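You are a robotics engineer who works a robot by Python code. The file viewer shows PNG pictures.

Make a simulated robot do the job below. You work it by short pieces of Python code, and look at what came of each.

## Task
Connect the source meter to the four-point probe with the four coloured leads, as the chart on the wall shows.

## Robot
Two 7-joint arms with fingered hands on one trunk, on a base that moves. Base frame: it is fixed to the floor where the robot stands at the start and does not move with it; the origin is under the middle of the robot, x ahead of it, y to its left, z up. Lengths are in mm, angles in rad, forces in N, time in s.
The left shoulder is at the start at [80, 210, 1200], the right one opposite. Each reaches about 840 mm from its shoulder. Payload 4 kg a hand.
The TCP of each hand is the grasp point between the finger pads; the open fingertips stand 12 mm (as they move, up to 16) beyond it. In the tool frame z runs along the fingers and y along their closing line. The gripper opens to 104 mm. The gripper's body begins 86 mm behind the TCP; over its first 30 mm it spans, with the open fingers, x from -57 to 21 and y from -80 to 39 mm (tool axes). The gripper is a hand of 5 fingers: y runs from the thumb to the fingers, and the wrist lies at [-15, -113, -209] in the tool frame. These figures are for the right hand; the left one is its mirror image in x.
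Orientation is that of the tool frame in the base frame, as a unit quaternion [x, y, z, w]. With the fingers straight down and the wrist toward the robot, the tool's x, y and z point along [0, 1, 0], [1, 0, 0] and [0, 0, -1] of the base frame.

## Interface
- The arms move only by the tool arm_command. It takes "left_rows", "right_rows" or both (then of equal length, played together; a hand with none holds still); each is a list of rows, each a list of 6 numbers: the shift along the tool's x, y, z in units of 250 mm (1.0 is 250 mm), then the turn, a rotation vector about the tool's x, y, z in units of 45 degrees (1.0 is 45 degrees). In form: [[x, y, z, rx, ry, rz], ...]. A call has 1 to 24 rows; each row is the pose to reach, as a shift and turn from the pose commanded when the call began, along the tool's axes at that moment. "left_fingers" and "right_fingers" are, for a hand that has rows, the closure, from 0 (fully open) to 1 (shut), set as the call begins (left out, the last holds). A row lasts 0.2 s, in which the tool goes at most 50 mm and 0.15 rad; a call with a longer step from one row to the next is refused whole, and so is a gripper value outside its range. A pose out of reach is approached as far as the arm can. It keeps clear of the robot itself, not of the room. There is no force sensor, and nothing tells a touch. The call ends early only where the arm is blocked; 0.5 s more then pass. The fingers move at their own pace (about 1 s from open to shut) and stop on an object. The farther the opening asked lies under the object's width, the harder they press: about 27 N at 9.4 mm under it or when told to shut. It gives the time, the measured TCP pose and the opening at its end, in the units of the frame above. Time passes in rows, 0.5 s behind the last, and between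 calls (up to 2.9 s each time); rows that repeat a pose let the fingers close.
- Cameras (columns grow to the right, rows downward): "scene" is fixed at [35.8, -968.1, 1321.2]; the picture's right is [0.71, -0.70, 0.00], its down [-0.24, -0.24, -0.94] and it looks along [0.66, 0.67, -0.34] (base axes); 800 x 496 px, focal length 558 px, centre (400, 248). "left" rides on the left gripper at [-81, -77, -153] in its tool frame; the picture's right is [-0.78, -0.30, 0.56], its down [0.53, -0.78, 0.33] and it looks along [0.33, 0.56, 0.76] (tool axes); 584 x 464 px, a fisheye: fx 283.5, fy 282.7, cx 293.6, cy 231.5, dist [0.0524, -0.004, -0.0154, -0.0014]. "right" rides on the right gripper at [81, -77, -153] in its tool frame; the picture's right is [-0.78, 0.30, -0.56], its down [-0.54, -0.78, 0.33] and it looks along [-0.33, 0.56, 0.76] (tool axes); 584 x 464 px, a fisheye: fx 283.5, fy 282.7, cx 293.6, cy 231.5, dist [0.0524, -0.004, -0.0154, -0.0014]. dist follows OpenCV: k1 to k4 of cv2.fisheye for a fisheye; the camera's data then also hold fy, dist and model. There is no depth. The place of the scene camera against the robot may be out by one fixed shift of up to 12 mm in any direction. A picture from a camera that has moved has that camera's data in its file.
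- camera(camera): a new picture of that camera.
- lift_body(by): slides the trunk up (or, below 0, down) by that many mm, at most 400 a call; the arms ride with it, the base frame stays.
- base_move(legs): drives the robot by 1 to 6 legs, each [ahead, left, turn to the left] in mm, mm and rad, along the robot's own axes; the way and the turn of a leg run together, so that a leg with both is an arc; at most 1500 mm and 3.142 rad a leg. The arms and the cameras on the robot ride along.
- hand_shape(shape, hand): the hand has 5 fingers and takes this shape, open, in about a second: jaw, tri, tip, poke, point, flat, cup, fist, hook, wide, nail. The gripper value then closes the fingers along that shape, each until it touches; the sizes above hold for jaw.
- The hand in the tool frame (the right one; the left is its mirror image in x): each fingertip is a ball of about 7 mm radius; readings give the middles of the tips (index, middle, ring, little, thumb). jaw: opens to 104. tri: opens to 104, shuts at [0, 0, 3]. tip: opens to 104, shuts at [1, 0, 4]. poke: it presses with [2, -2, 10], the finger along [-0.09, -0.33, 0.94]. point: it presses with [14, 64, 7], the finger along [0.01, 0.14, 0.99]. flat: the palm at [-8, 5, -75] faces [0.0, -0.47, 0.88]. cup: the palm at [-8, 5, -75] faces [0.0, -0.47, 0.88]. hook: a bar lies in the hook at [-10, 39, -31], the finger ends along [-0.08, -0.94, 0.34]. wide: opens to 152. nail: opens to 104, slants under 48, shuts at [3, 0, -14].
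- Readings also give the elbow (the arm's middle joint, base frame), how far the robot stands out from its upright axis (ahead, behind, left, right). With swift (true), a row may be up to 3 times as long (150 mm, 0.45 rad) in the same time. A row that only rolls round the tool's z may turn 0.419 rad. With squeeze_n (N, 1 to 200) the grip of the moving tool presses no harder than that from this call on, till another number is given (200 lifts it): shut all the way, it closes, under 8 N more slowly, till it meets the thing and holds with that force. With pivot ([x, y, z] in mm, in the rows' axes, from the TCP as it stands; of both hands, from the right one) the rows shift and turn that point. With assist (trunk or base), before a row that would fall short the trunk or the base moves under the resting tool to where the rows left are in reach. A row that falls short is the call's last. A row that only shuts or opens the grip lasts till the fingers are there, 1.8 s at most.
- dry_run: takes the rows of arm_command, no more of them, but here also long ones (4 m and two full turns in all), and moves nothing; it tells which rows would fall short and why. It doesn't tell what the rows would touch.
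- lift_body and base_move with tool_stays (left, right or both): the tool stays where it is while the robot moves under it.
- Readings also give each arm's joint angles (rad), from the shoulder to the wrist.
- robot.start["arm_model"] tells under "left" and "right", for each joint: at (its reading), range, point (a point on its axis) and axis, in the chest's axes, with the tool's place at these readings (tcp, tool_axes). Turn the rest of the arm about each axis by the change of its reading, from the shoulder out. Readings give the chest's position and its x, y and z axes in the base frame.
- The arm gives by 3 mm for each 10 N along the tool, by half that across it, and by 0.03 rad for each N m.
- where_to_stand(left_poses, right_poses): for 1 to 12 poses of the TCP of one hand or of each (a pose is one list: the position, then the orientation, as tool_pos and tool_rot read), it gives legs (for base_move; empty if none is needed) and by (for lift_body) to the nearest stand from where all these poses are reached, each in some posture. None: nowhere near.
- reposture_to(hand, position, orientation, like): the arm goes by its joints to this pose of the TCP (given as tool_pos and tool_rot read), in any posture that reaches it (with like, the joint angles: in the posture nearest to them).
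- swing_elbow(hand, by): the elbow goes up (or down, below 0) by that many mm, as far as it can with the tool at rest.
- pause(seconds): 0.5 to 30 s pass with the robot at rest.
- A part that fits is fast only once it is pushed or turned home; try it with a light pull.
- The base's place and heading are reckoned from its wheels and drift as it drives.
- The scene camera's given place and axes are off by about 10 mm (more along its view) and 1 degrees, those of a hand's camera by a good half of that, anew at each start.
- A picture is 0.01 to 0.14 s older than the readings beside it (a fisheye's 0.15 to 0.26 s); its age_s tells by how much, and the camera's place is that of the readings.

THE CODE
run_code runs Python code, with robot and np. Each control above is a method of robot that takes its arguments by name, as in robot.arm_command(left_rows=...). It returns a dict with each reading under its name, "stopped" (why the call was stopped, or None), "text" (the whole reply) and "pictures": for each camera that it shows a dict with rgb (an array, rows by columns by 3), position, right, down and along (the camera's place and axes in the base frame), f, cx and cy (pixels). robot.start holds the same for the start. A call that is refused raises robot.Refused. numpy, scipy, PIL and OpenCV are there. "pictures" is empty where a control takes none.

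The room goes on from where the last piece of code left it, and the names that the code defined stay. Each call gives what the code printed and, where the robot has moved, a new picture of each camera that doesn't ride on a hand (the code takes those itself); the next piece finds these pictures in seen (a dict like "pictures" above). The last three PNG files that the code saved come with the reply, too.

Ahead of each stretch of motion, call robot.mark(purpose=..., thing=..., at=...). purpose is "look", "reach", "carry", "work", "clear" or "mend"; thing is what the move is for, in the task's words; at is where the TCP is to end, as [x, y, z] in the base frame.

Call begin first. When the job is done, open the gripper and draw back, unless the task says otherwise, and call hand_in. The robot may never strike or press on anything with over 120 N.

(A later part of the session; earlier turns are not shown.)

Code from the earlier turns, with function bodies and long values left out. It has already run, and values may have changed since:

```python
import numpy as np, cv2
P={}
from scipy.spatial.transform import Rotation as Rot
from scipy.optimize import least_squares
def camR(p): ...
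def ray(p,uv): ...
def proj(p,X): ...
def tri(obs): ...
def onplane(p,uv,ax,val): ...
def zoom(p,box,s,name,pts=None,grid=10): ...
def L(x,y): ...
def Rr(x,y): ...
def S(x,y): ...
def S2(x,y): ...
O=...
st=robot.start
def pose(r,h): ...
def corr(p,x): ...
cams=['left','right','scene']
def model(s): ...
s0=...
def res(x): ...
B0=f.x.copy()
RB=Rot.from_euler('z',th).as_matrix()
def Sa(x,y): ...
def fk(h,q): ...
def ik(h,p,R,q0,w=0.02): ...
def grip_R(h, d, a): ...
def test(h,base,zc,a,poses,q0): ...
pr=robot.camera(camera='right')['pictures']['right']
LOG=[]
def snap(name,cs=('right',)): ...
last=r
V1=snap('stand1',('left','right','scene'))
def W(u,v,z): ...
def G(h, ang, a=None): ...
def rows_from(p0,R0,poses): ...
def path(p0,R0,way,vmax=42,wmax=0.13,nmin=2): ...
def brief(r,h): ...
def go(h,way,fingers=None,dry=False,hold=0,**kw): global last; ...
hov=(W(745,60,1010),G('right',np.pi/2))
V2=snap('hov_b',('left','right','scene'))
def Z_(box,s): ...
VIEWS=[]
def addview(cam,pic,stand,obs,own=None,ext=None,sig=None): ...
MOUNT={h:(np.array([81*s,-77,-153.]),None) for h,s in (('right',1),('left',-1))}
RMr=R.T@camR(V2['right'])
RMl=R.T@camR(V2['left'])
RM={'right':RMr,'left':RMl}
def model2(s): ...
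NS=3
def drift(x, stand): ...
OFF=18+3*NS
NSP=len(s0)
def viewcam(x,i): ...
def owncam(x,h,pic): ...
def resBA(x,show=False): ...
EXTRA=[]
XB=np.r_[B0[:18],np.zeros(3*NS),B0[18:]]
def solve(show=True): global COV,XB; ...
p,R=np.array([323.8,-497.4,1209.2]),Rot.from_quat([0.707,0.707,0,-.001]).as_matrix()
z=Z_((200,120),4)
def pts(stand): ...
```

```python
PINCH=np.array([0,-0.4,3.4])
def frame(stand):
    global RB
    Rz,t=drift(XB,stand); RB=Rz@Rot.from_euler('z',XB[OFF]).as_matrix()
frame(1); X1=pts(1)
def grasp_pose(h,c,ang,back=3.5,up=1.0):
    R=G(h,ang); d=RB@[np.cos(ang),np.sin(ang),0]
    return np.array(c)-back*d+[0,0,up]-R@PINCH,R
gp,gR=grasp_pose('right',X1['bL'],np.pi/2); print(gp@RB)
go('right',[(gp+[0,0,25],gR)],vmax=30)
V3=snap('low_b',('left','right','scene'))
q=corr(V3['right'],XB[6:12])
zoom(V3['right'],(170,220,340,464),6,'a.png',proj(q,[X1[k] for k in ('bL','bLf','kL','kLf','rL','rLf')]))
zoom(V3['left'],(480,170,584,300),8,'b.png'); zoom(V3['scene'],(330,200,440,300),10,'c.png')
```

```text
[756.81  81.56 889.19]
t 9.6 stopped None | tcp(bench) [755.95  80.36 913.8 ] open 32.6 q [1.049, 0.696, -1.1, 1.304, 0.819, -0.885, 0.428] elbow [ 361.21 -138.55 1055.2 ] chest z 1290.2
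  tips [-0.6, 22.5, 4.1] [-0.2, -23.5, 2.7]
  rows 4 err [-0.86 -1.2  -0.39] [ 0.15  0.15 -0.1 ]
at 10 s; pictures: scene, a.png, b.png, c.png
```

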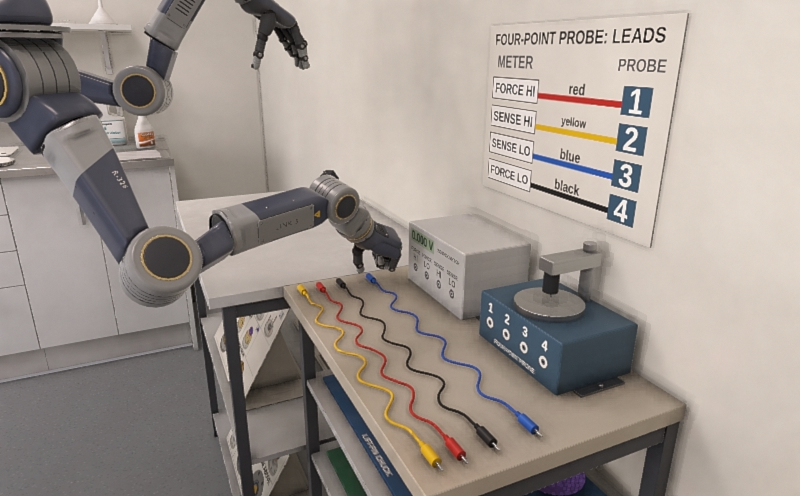

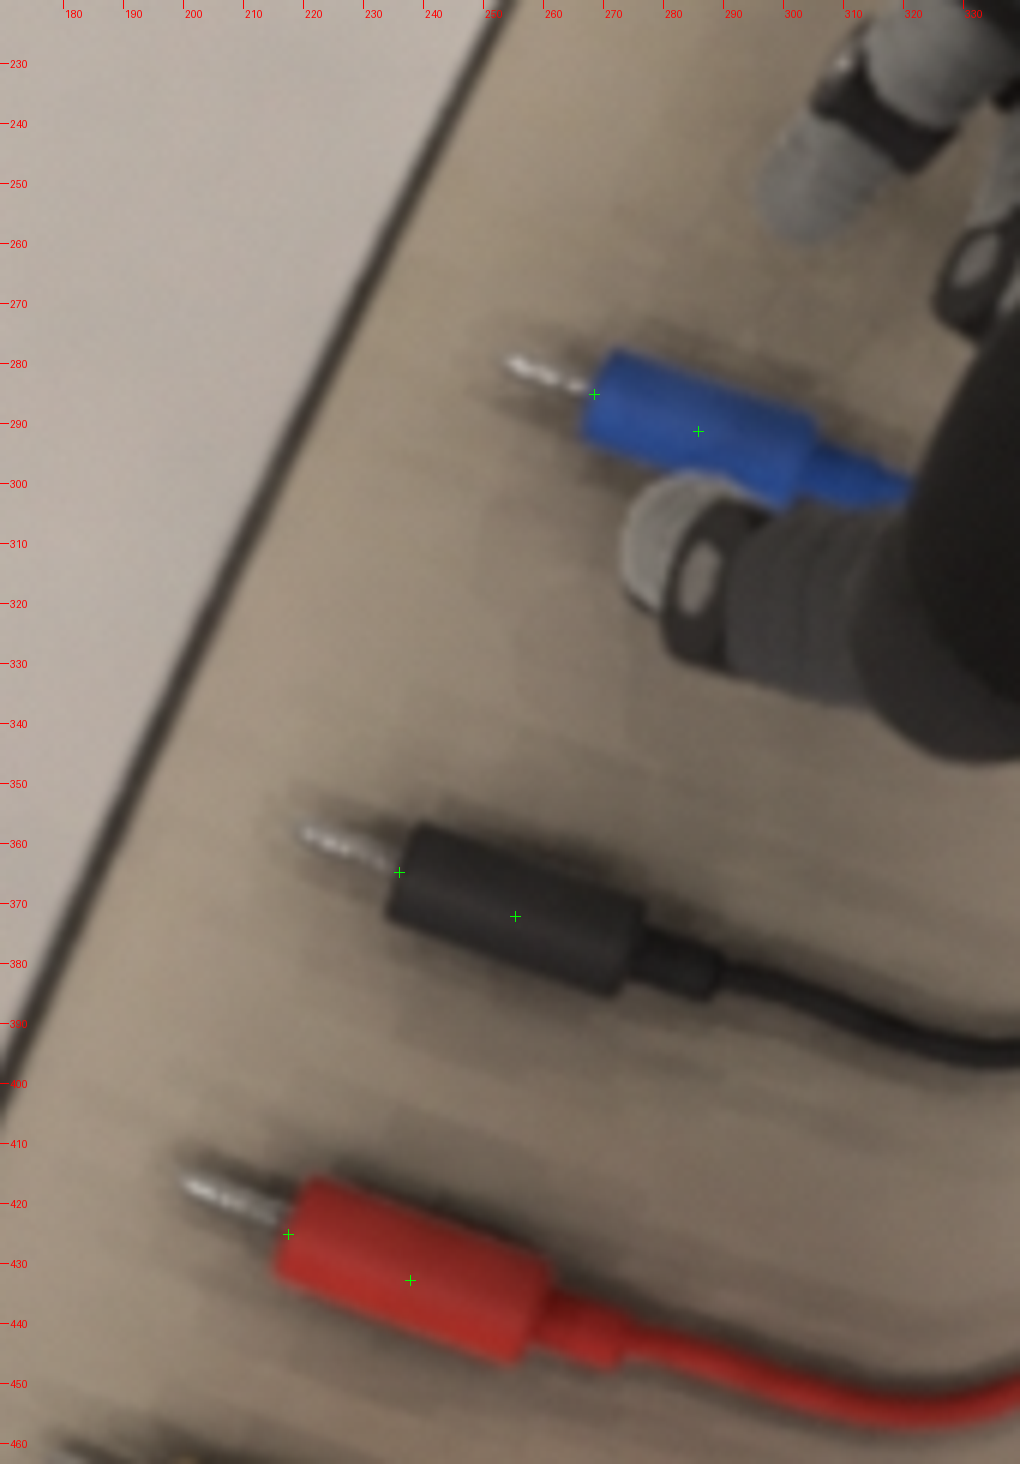

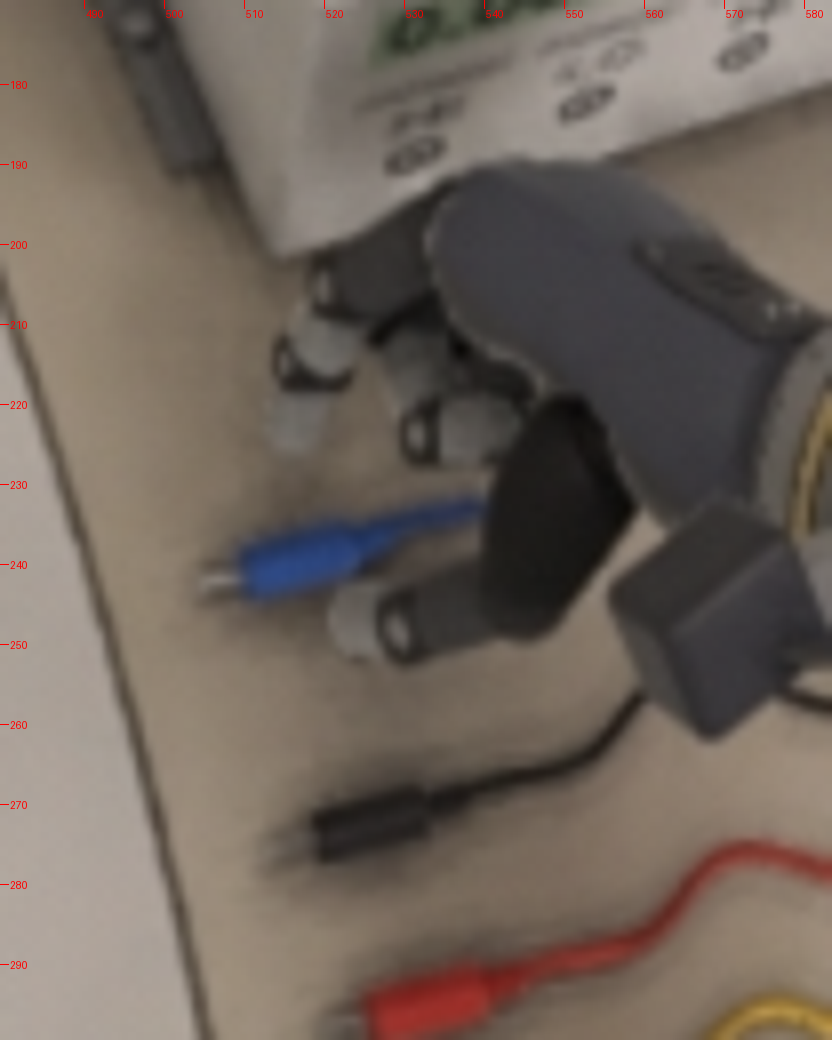

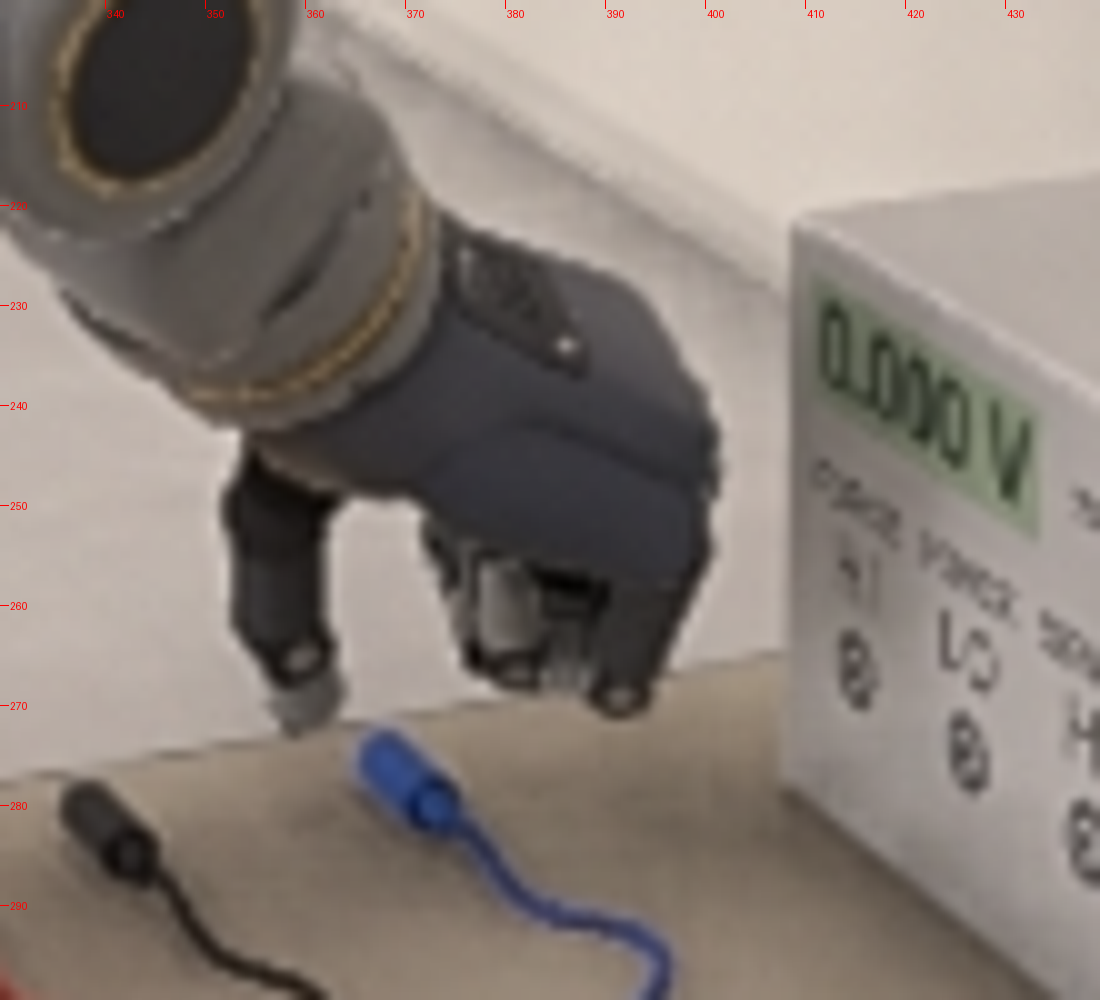

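```python
z=Z_((170,220),6)
addview('right',V3['right'],1,dict(bL=z(699,429),bLf=z(597,392),kL=z(515,910),kLf=z(400,867),rL=z(411,1272),rLf=z(289,1224)),sig=0.3)
p,R=pose(last,'right'); ti=p+R@last['right_fingertips'][0]; tt=p+R@last['right_fingertips'][4]
z=Z_((480,170),8)
addview('left',V3['left'],1,dict(FH=z(415,156),FL=z(586,104),SH=z(743,50),bL=z(301,560),kL=z(371,825)),ext=[(ti,1,z(295,430),0.8),(tt,1,z(362,620),0.8)])
z=Z_((330,200),10); VIEWS[2]['ext'].append((tt,1,z(302,703),0.5))
import builtins
np.set_printoptions(legacy='1.25')
solve(); frame(1); X1=pts(1)
gp,gR=grasp_pose('right',X1['bL'],np.pi/2); print(gp@RB, pose(last,'right')[0]@RB)
```

```text
0 left {'mBL': [0.8, 0.2], 'pTL': [1.4, 0.4]} rms 0.35
1 right {'yR': [1.0, 0.1], 'mTL': [-0.3, -0.8], 'mBR': [-0.4, 0.8], 'pBL': [-0.5, 1.4], 'pTL': [-2.3, 0.0], 'tFL': [0.0, -1.1]} rms 0.57
   own [-0.28 -1.05]
   own [-1.17 -0.98]
2 scene {'mTR': [-1.3, -0.1], 'mBR': [-1.2, 0.5], 'pTL': [-0.5, -1.2]} rms 0.41
   ext [-0.42  0.33]
   ext [1.36 0.6 ]
   ext [-0.  -0.9]
3 right {'pBL': [-0.4, 1.1]} rms 0.32
4 left {'mTL': [0.5, 0.9], 'tFL': [0.8, -0.4]} rms 0.38
5 right {} rms 0.12
   own [-0.53  2.23]
   own [1.11 0.91]
6 right {} rms 0.10
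7 left {} rms 0.14
   ext [0.57 0.26]
   ext [-0.11 -0.19]
cost 59.63625876814573 308
[[ 1.61  3.23  4.72  0.23 -0.08  0.58]
 [-1.36  4.41 -5.28  0.53 -0.38  0.11]
 [ 3.92 -5.07 -0.2   0.41  0.06 -0.16]]
sd [1.7  2.37 1.87 0.75 0.94 1.29 2.25 1.31 2.36]
drift [-0.75 -0.03 -0.17 -0.    0.    0.   -0.   -0.   -0.  ]
th -19.55940393000629 [ 832.62  917.41  881.92   31.33   48.11 -235.45   44.01    6.44  832.68  917.59] sd zt 1.2209835822577264
[755.43  83.01 892.36] [755.77  82.02 913.8 ]
at 10 s; pictures: none, as the robot has not moved
```

```python
go('right',[(gp,gR)],vmax=12)
V4=snap('at_b',('left','right','scene'))
q=corr(V4['right'],XB[6:12])
zoom(V4['right'],(190,220,360,400),6,'a.png',proj(q,[X1[k] for k in ('bL','bLf','kL','kLf')]))
zoom(V4['left'],(480,170,584,300),8,'b.png'); zoom(V4['scene'],(330,220,440,320),10,'c.png')
```

```text
t 10.4 stopped None | tcp(bench) [756.59  83.59 892.1 ] open 32.6 q [1.035, 0.67, -1.103, 1.258, 0.805, -0.833, 0.401] elbow [ 360.75 -131.76 1049.5 ] chest z 1290.2
  tips [-0.6, 22.5, 4.1] [-0.2, -23.5, 2.7]
  rows 2 err [ 1.16  0.58 -0.26] [-0.44 -0.05  0.11]
at 10 s; pictures: scene, a.png, b.png, c.png
```

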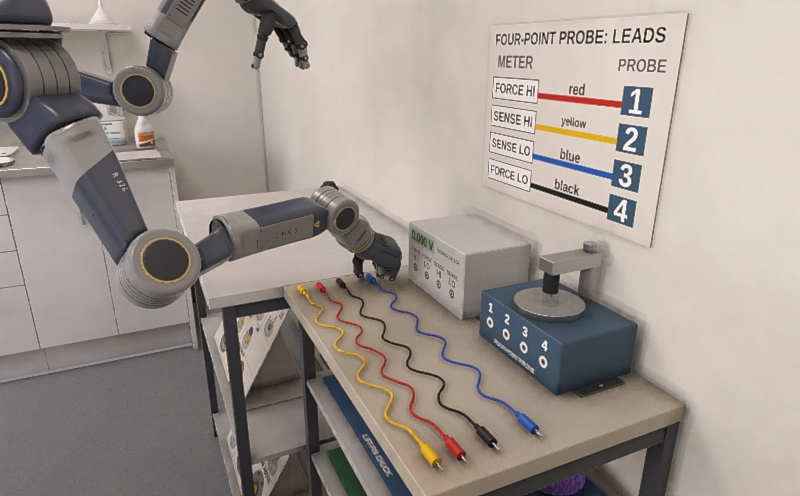

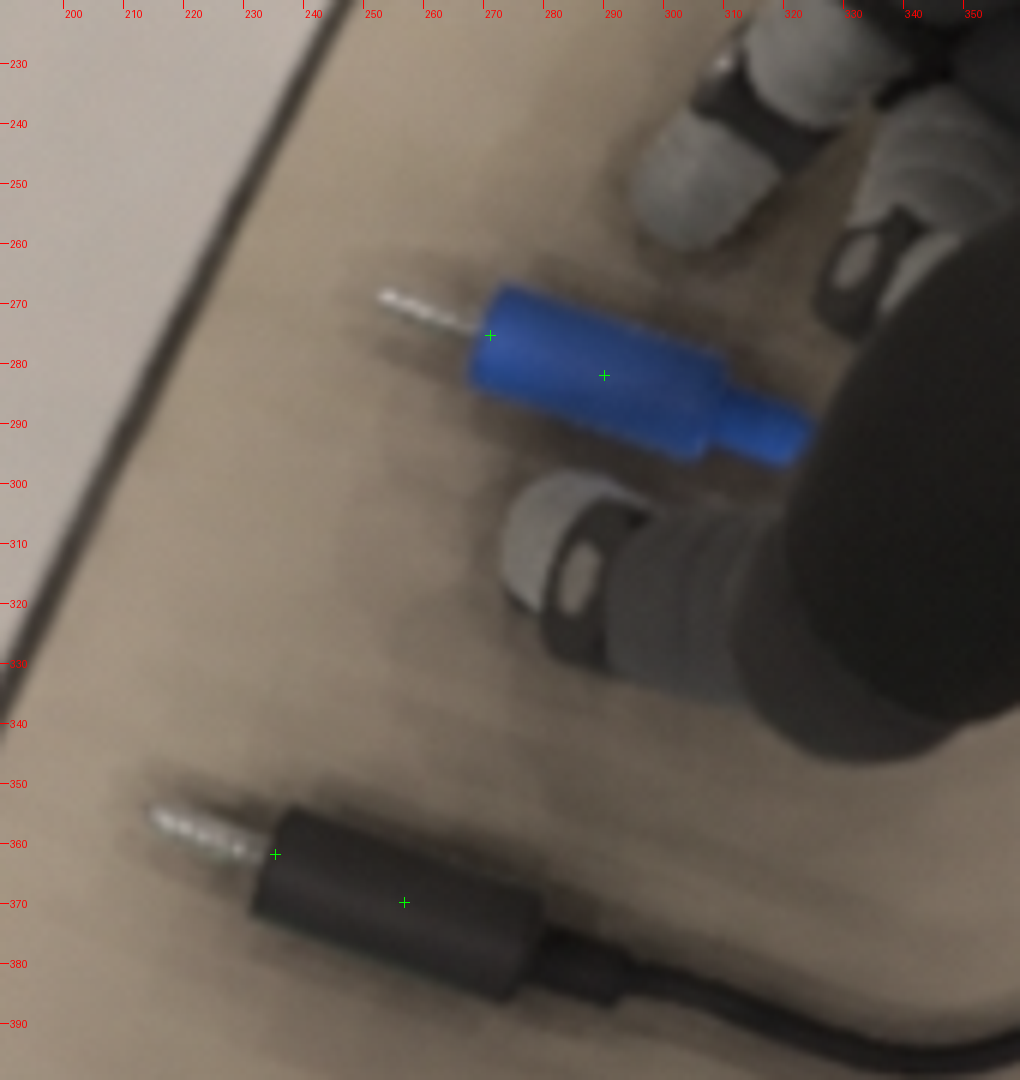

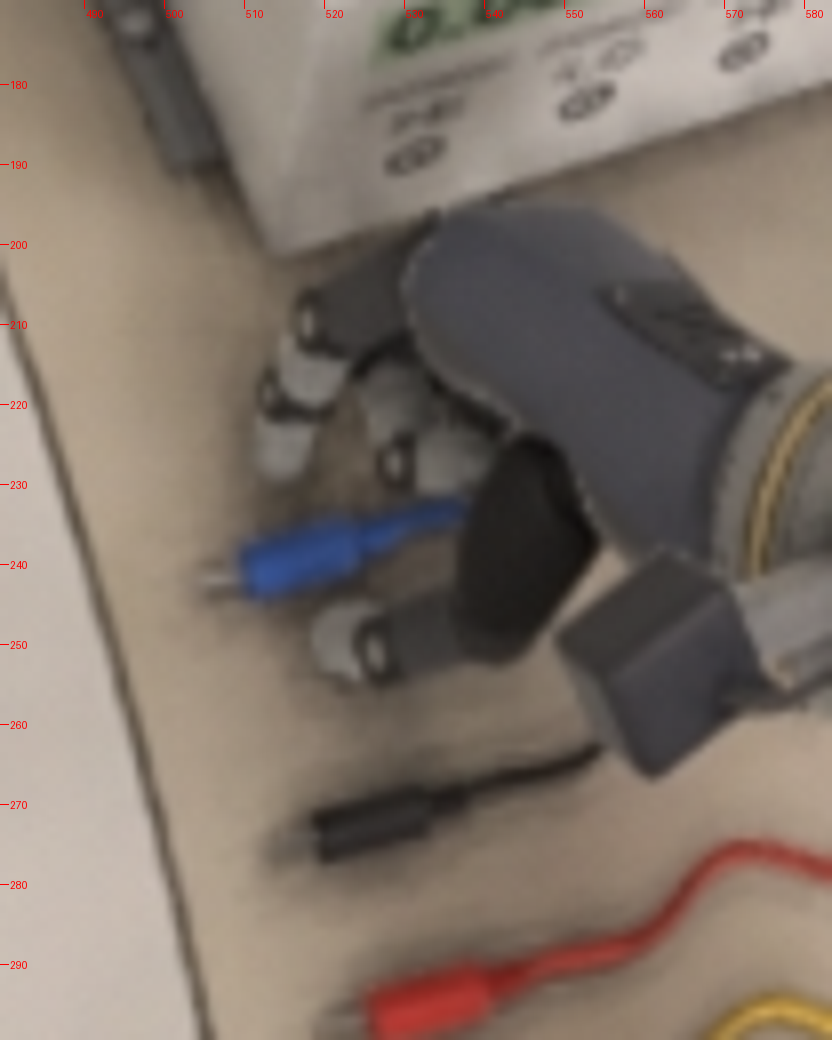

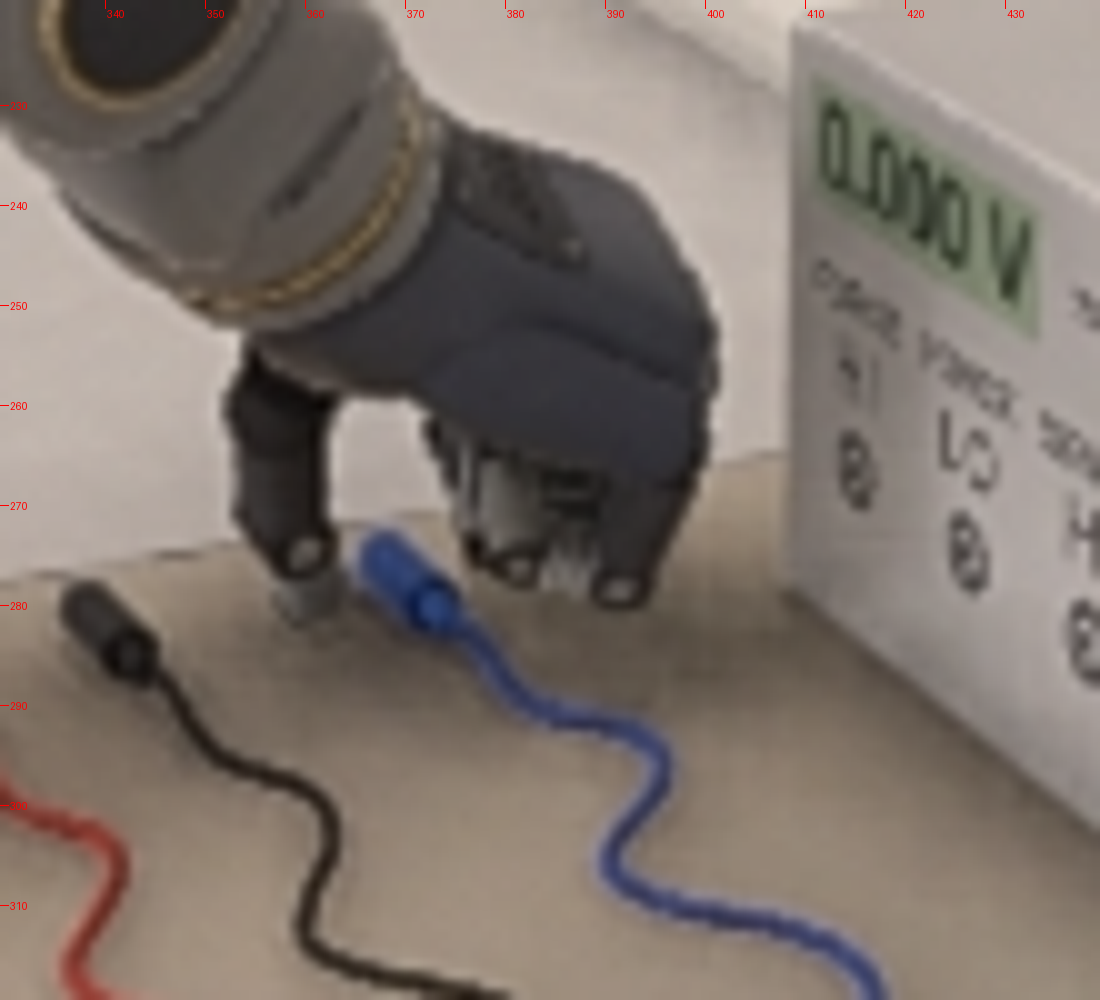

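```python
def grip(h,val,**kw):
    global last
    last=robot.arm_command(**{h+'_rows':[[0]*6],h+'_fingers':val},**kw); brief(last,h)
grip('right',1.0)
V5=snap('grip_b',('left','right','scene'))
zoom(V5['right'],(230,220,360,350),8,'a.png')
zoom(V5['left'],(480,190,584,280),8,'b.png'); zoom(V5['scene'],(330,220,440,320),10,'c.png')
```

```text
t 12.3 stopped None | tcp(bench) [757.04  83.22 897.3 ] open 3.1 q [1.037, 0.672, -1.101, 1.264, 0.805, -0.836, 0.403] elbow [ 359.73 -128.62 1051.2 ] chest z 1290.2
  tips [2.4, 1.4, 3.4] [0.4, -8.2, 1.2]
at 12 s; pictures: scene, a.png, b.png, c.png
```

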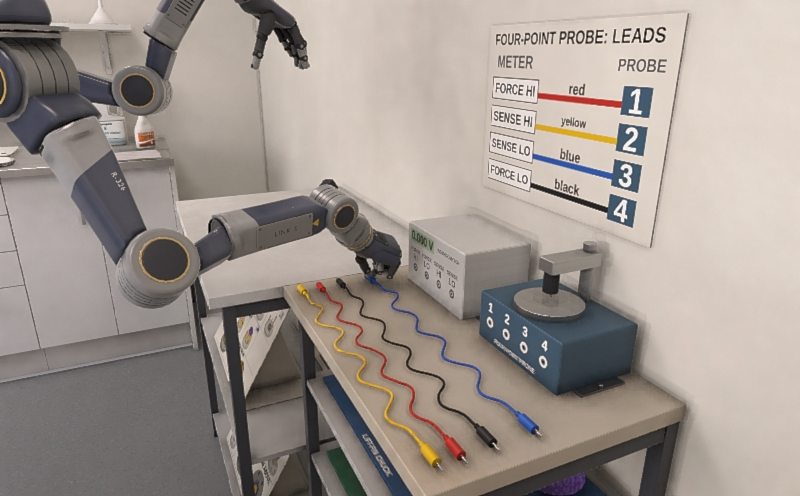

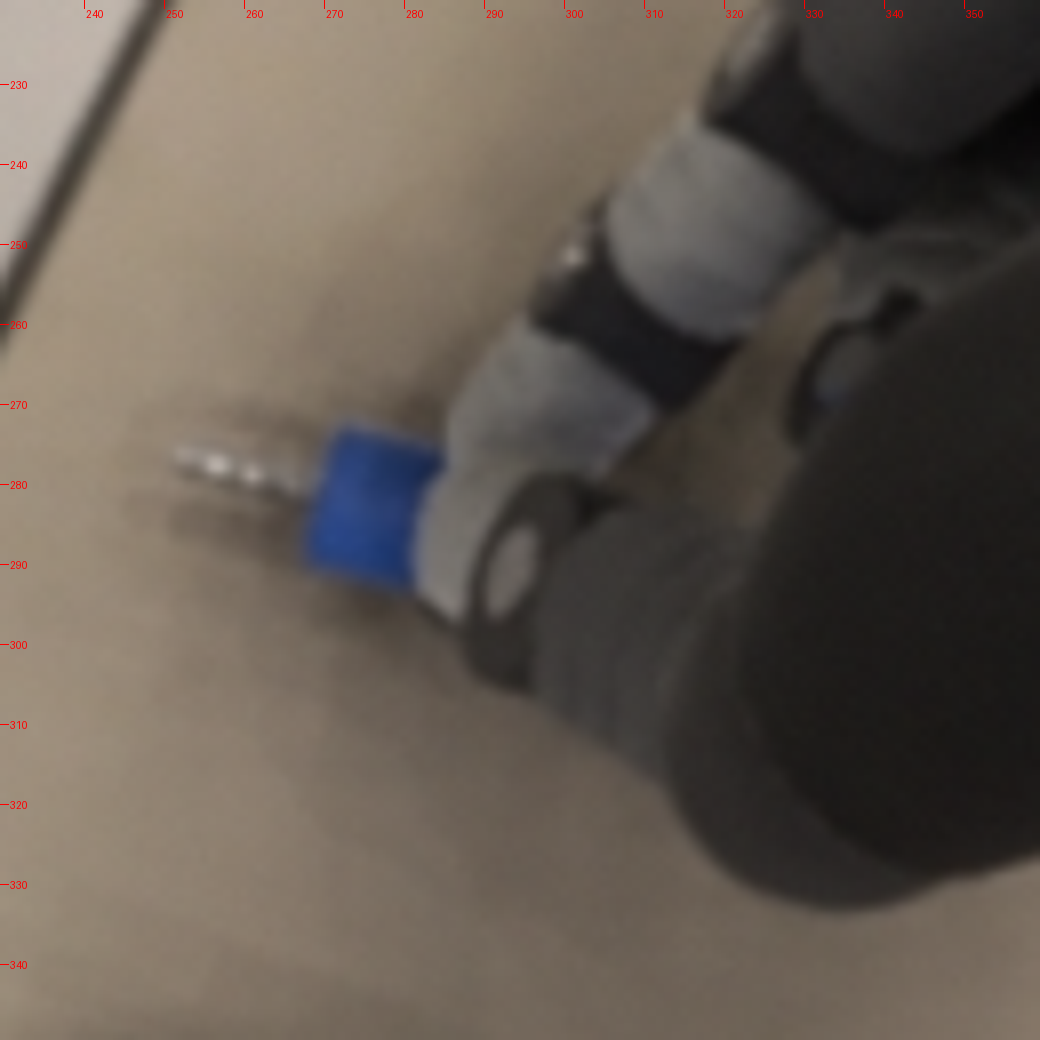

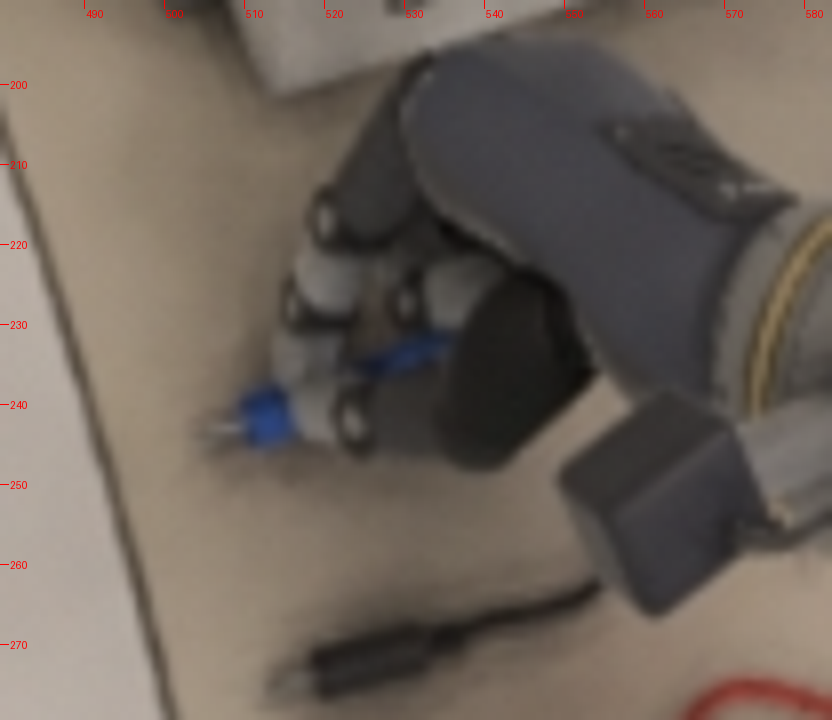

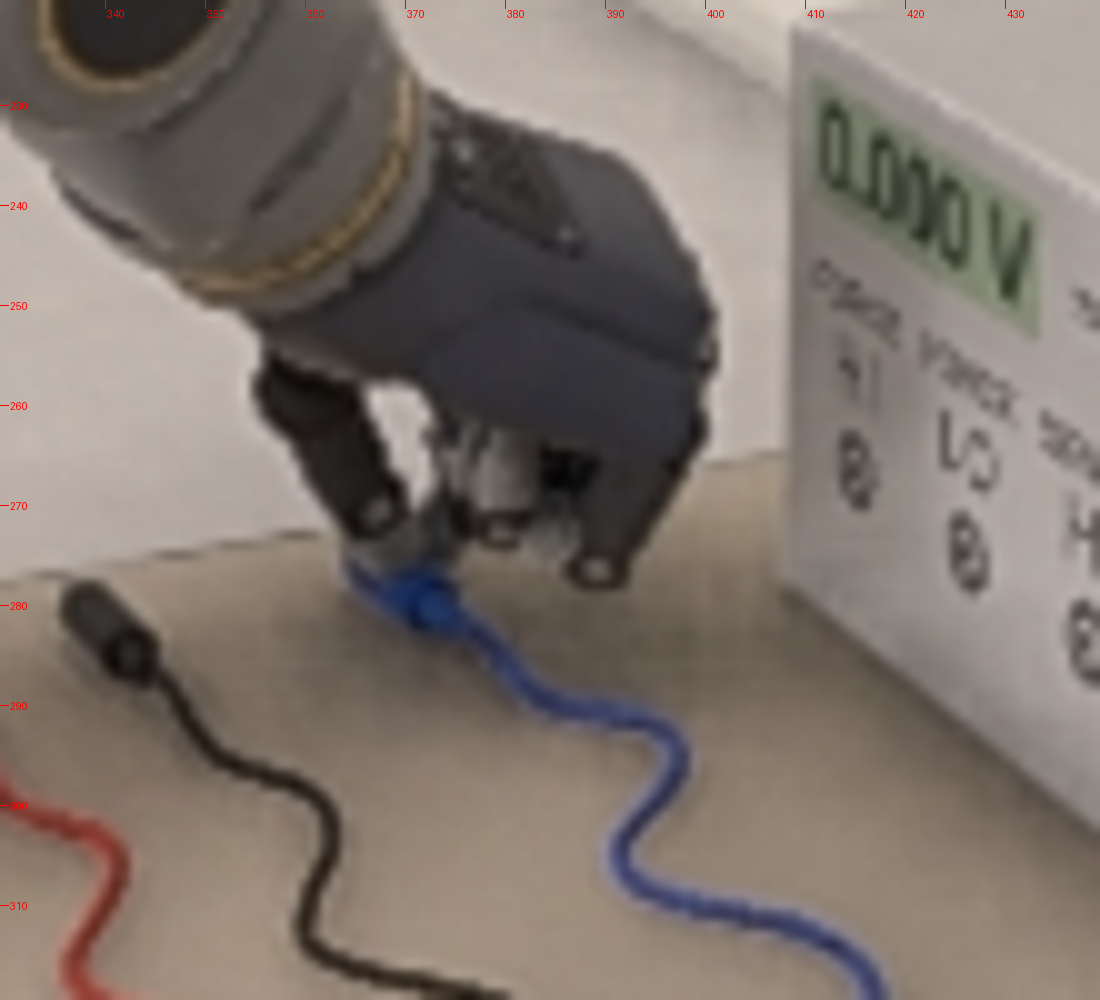

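```python
robot.mark(purpose='mend',thing='blue lead, meter end',at=list(gp-[0,0,4]))
grip('right',0.72)
V6=snap('open_b',('left','right','scene'))
q=corr(V6['right'],XB[6:12])
zoom(V6['right'],(190,220,360,400),6,'a.png',proj(q,[X1[k] for k in ('bL','bLf','kL','kLf')]))
```

```text
t 13.6 stopped None | tcp(bench) [756.62  83.5  892.8 ] open 28.3 q [1.037, 0.668, -1.105, 1.26, 0.803, -0.834, 0.403] elbow [ 359.51 -130.08 1048.8 ] chest z 1290.4
  tips [-0.5, 21.7, 4.2] [-0.1, -22.5, 2.7]
at 14 s; pictures: scene, a.png
```

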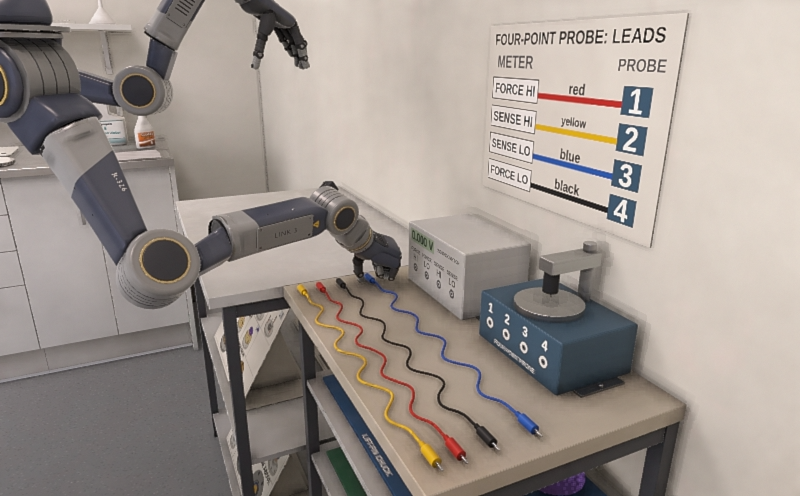

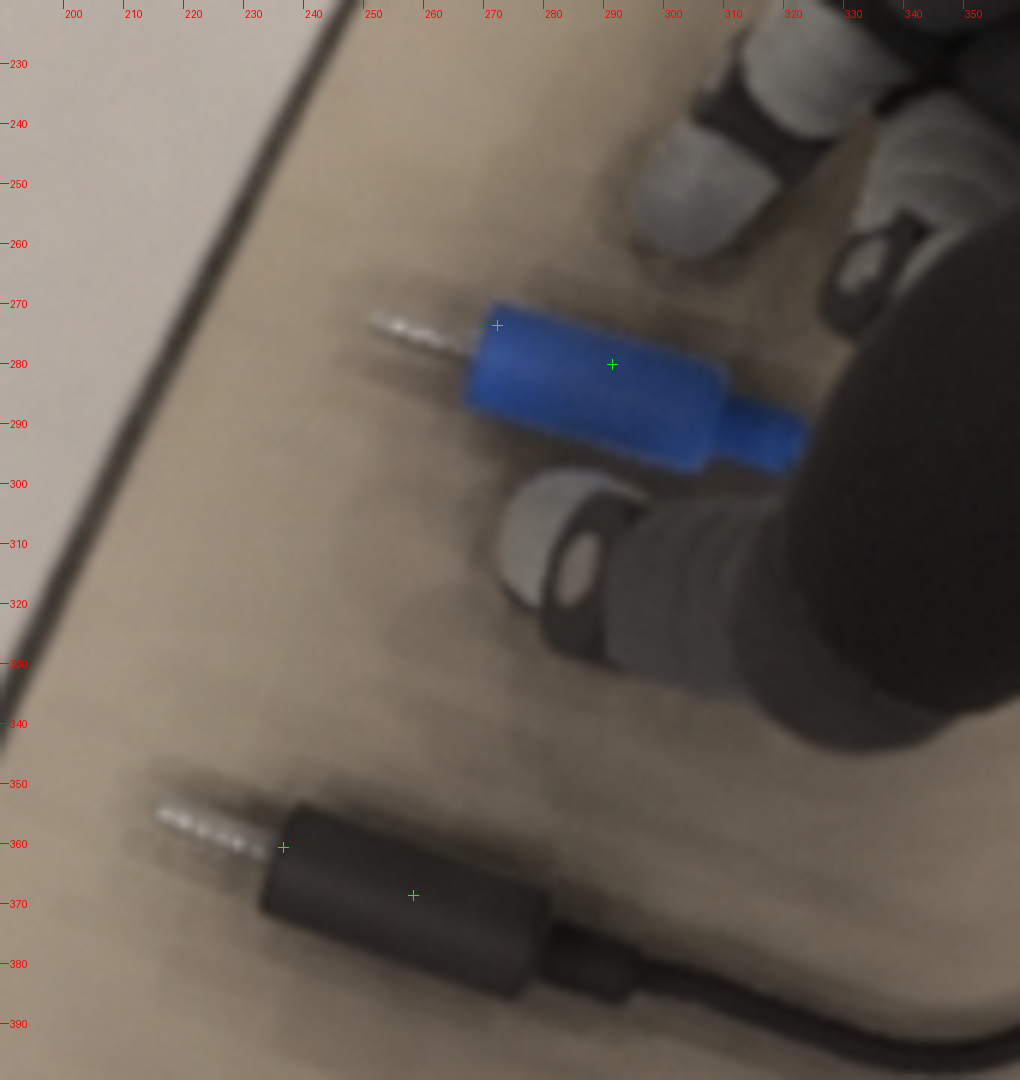

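```python
def rel(h,steps,fingers=None,**kw):
    # steps: shifts in the bench frame from the commanded pose (optionally with a turn, bench-frame rotation vector in rad)
    global last
    R=pose(last,h)[1]; rows=[]
    for s in steps:
        s=np.r_[s,np.zeros(6-len(s))]; rows.append(list(np.r_[R.T@RB@s[:3]/250,R.T@RB@s[3:]/(np.pi/4)]))
    a={h+'_rows':rows,**kw}
    if fingers is not None: a[h+'_fingers']=fingers
    p0=pose(last,h)[0]; last=robot.arm_command(**a); brief(last,h); print('  moved',(pose(last,h)[0]-p0)@RB)
rel('right',[(0,0,-3),(0,0,-5.5)])
V7=snap('down_b',('left','right','scene'))
q=corr(V7['right'],XB[6:12])
zoom(V7['right'],(190,220,360,400),6,'a.png',proj(q,[X1[k] for k in ('bL','bLf','kL','kLf')]))
zoom(V7['scene'],(330,220,440,320),10,'c.png')
```

```text
t 14.5 stopped None | tcp(bench) [757.99  84.73 892.2 ] open 28.2 q [1.031, 0.672, -1.101, 1.248, 0.812, -0.827, 0.393] elbow [ 361.72 -131.52 1050.7 ] chest z 1288.9
  tips [-0.5, 21.7, 4.2] [1.0, -23.5, 3.3]
  moved [ 1.36  1.23 -0.6 ]
at 14 s; pictures: scene, a.png, c.png
```

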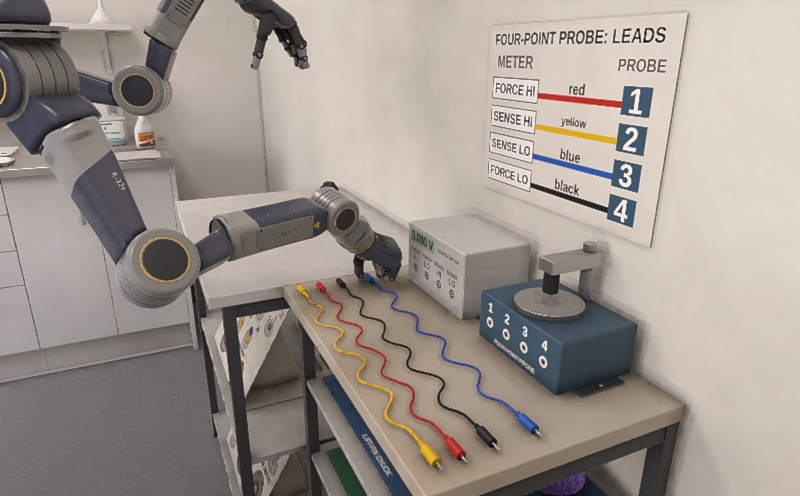

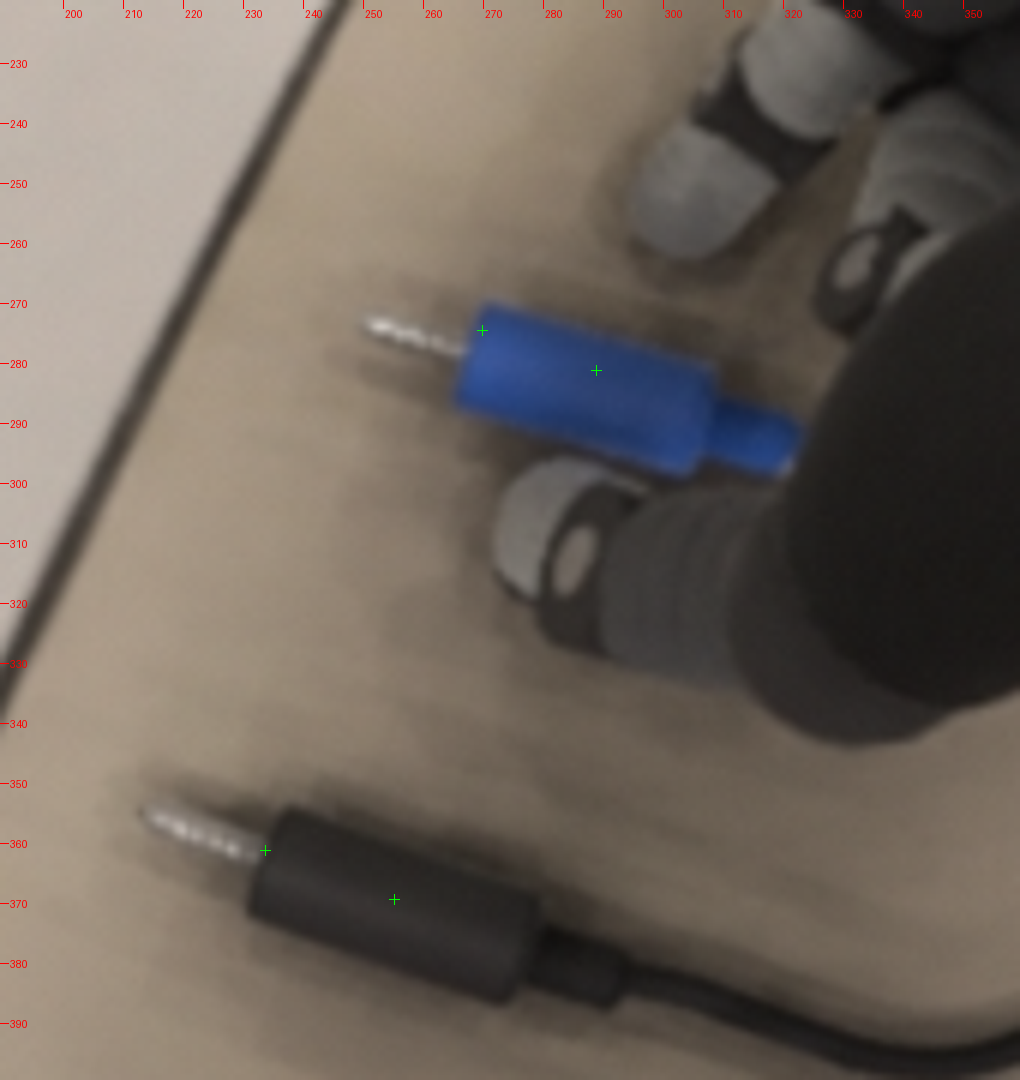

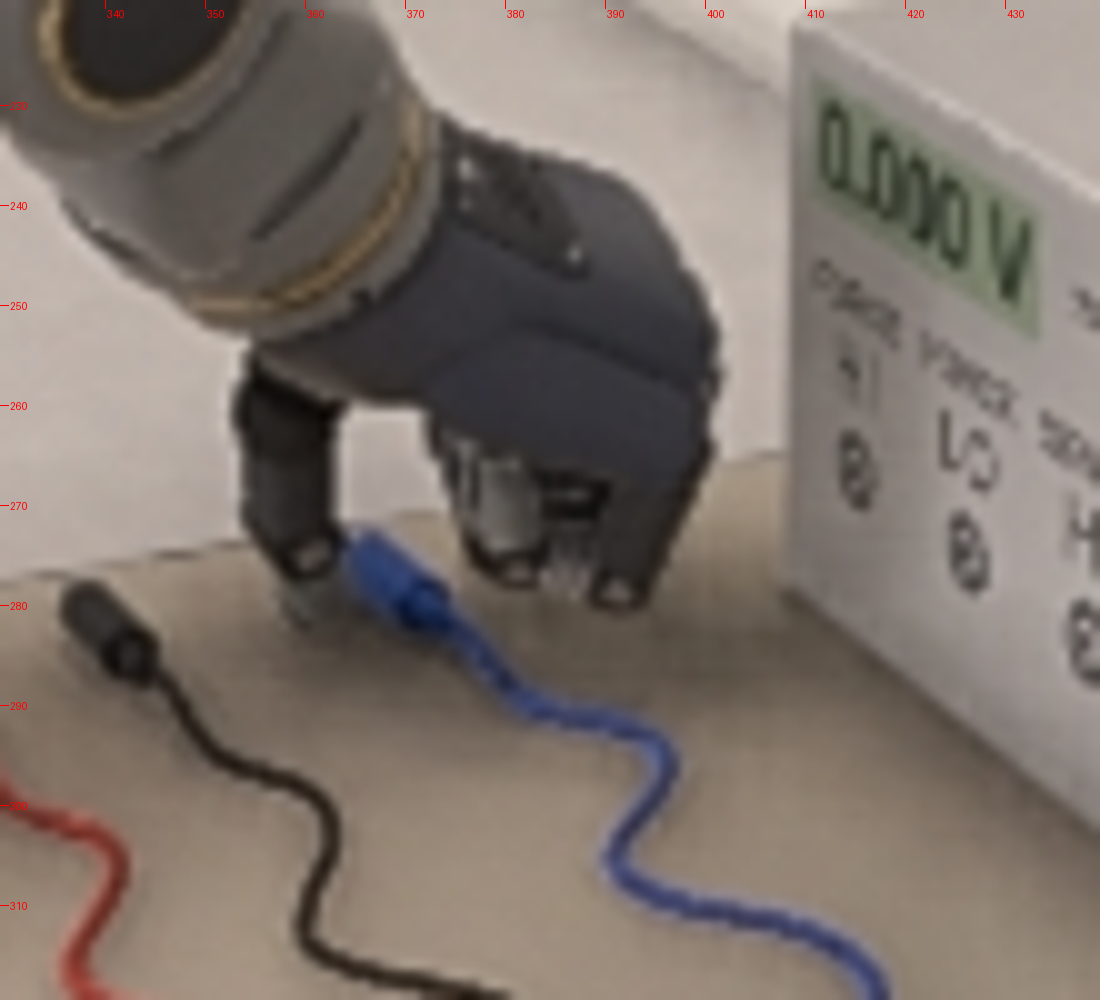

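```python
rel('right',[(-1.5,0,3.5)])
grip('right',1.0,squeeze_n=8)
V8=snap('grip2_b',('left','right','scene'))
zoom(V8['right'],(230,220,360,350),8,'a.png')
zoom(V8['left'],(480,190,584,280),8,'b.png'); zoom(V8['scene'],(330,220,440,320),10,'c.png')
```

```text
t 15.2 stopped None | tcp(bench) [755.16  82.55 893.2 ] open 28.8 q [1.04, 0.665, -1.103, 1.262, 0.803, -0.834, 0.398] elbow [ 358.03 -131.89 1049.9 ] chest z 1290.1
  tips [-0.5, 21.7, 4.2] [-0.1, -22.1, 2.5]
  moved [-2.83 -2.18  1.  ]
t 16.3 stopped None | tcp(bench) [755.41  82.74 891.4 ] open 16.3 q [1.04, 0.663, -1.103, 1.262, 0.801, -0.833, 0.396] elbow [ 356.99 -129.29 1047.2 ] chest z 1290.2
  tips [0.7, 10.8, 2.7] [0.9, -12.7, 1.7]
at 16 s; pictures: scene, a.png, b.png, c.png
```

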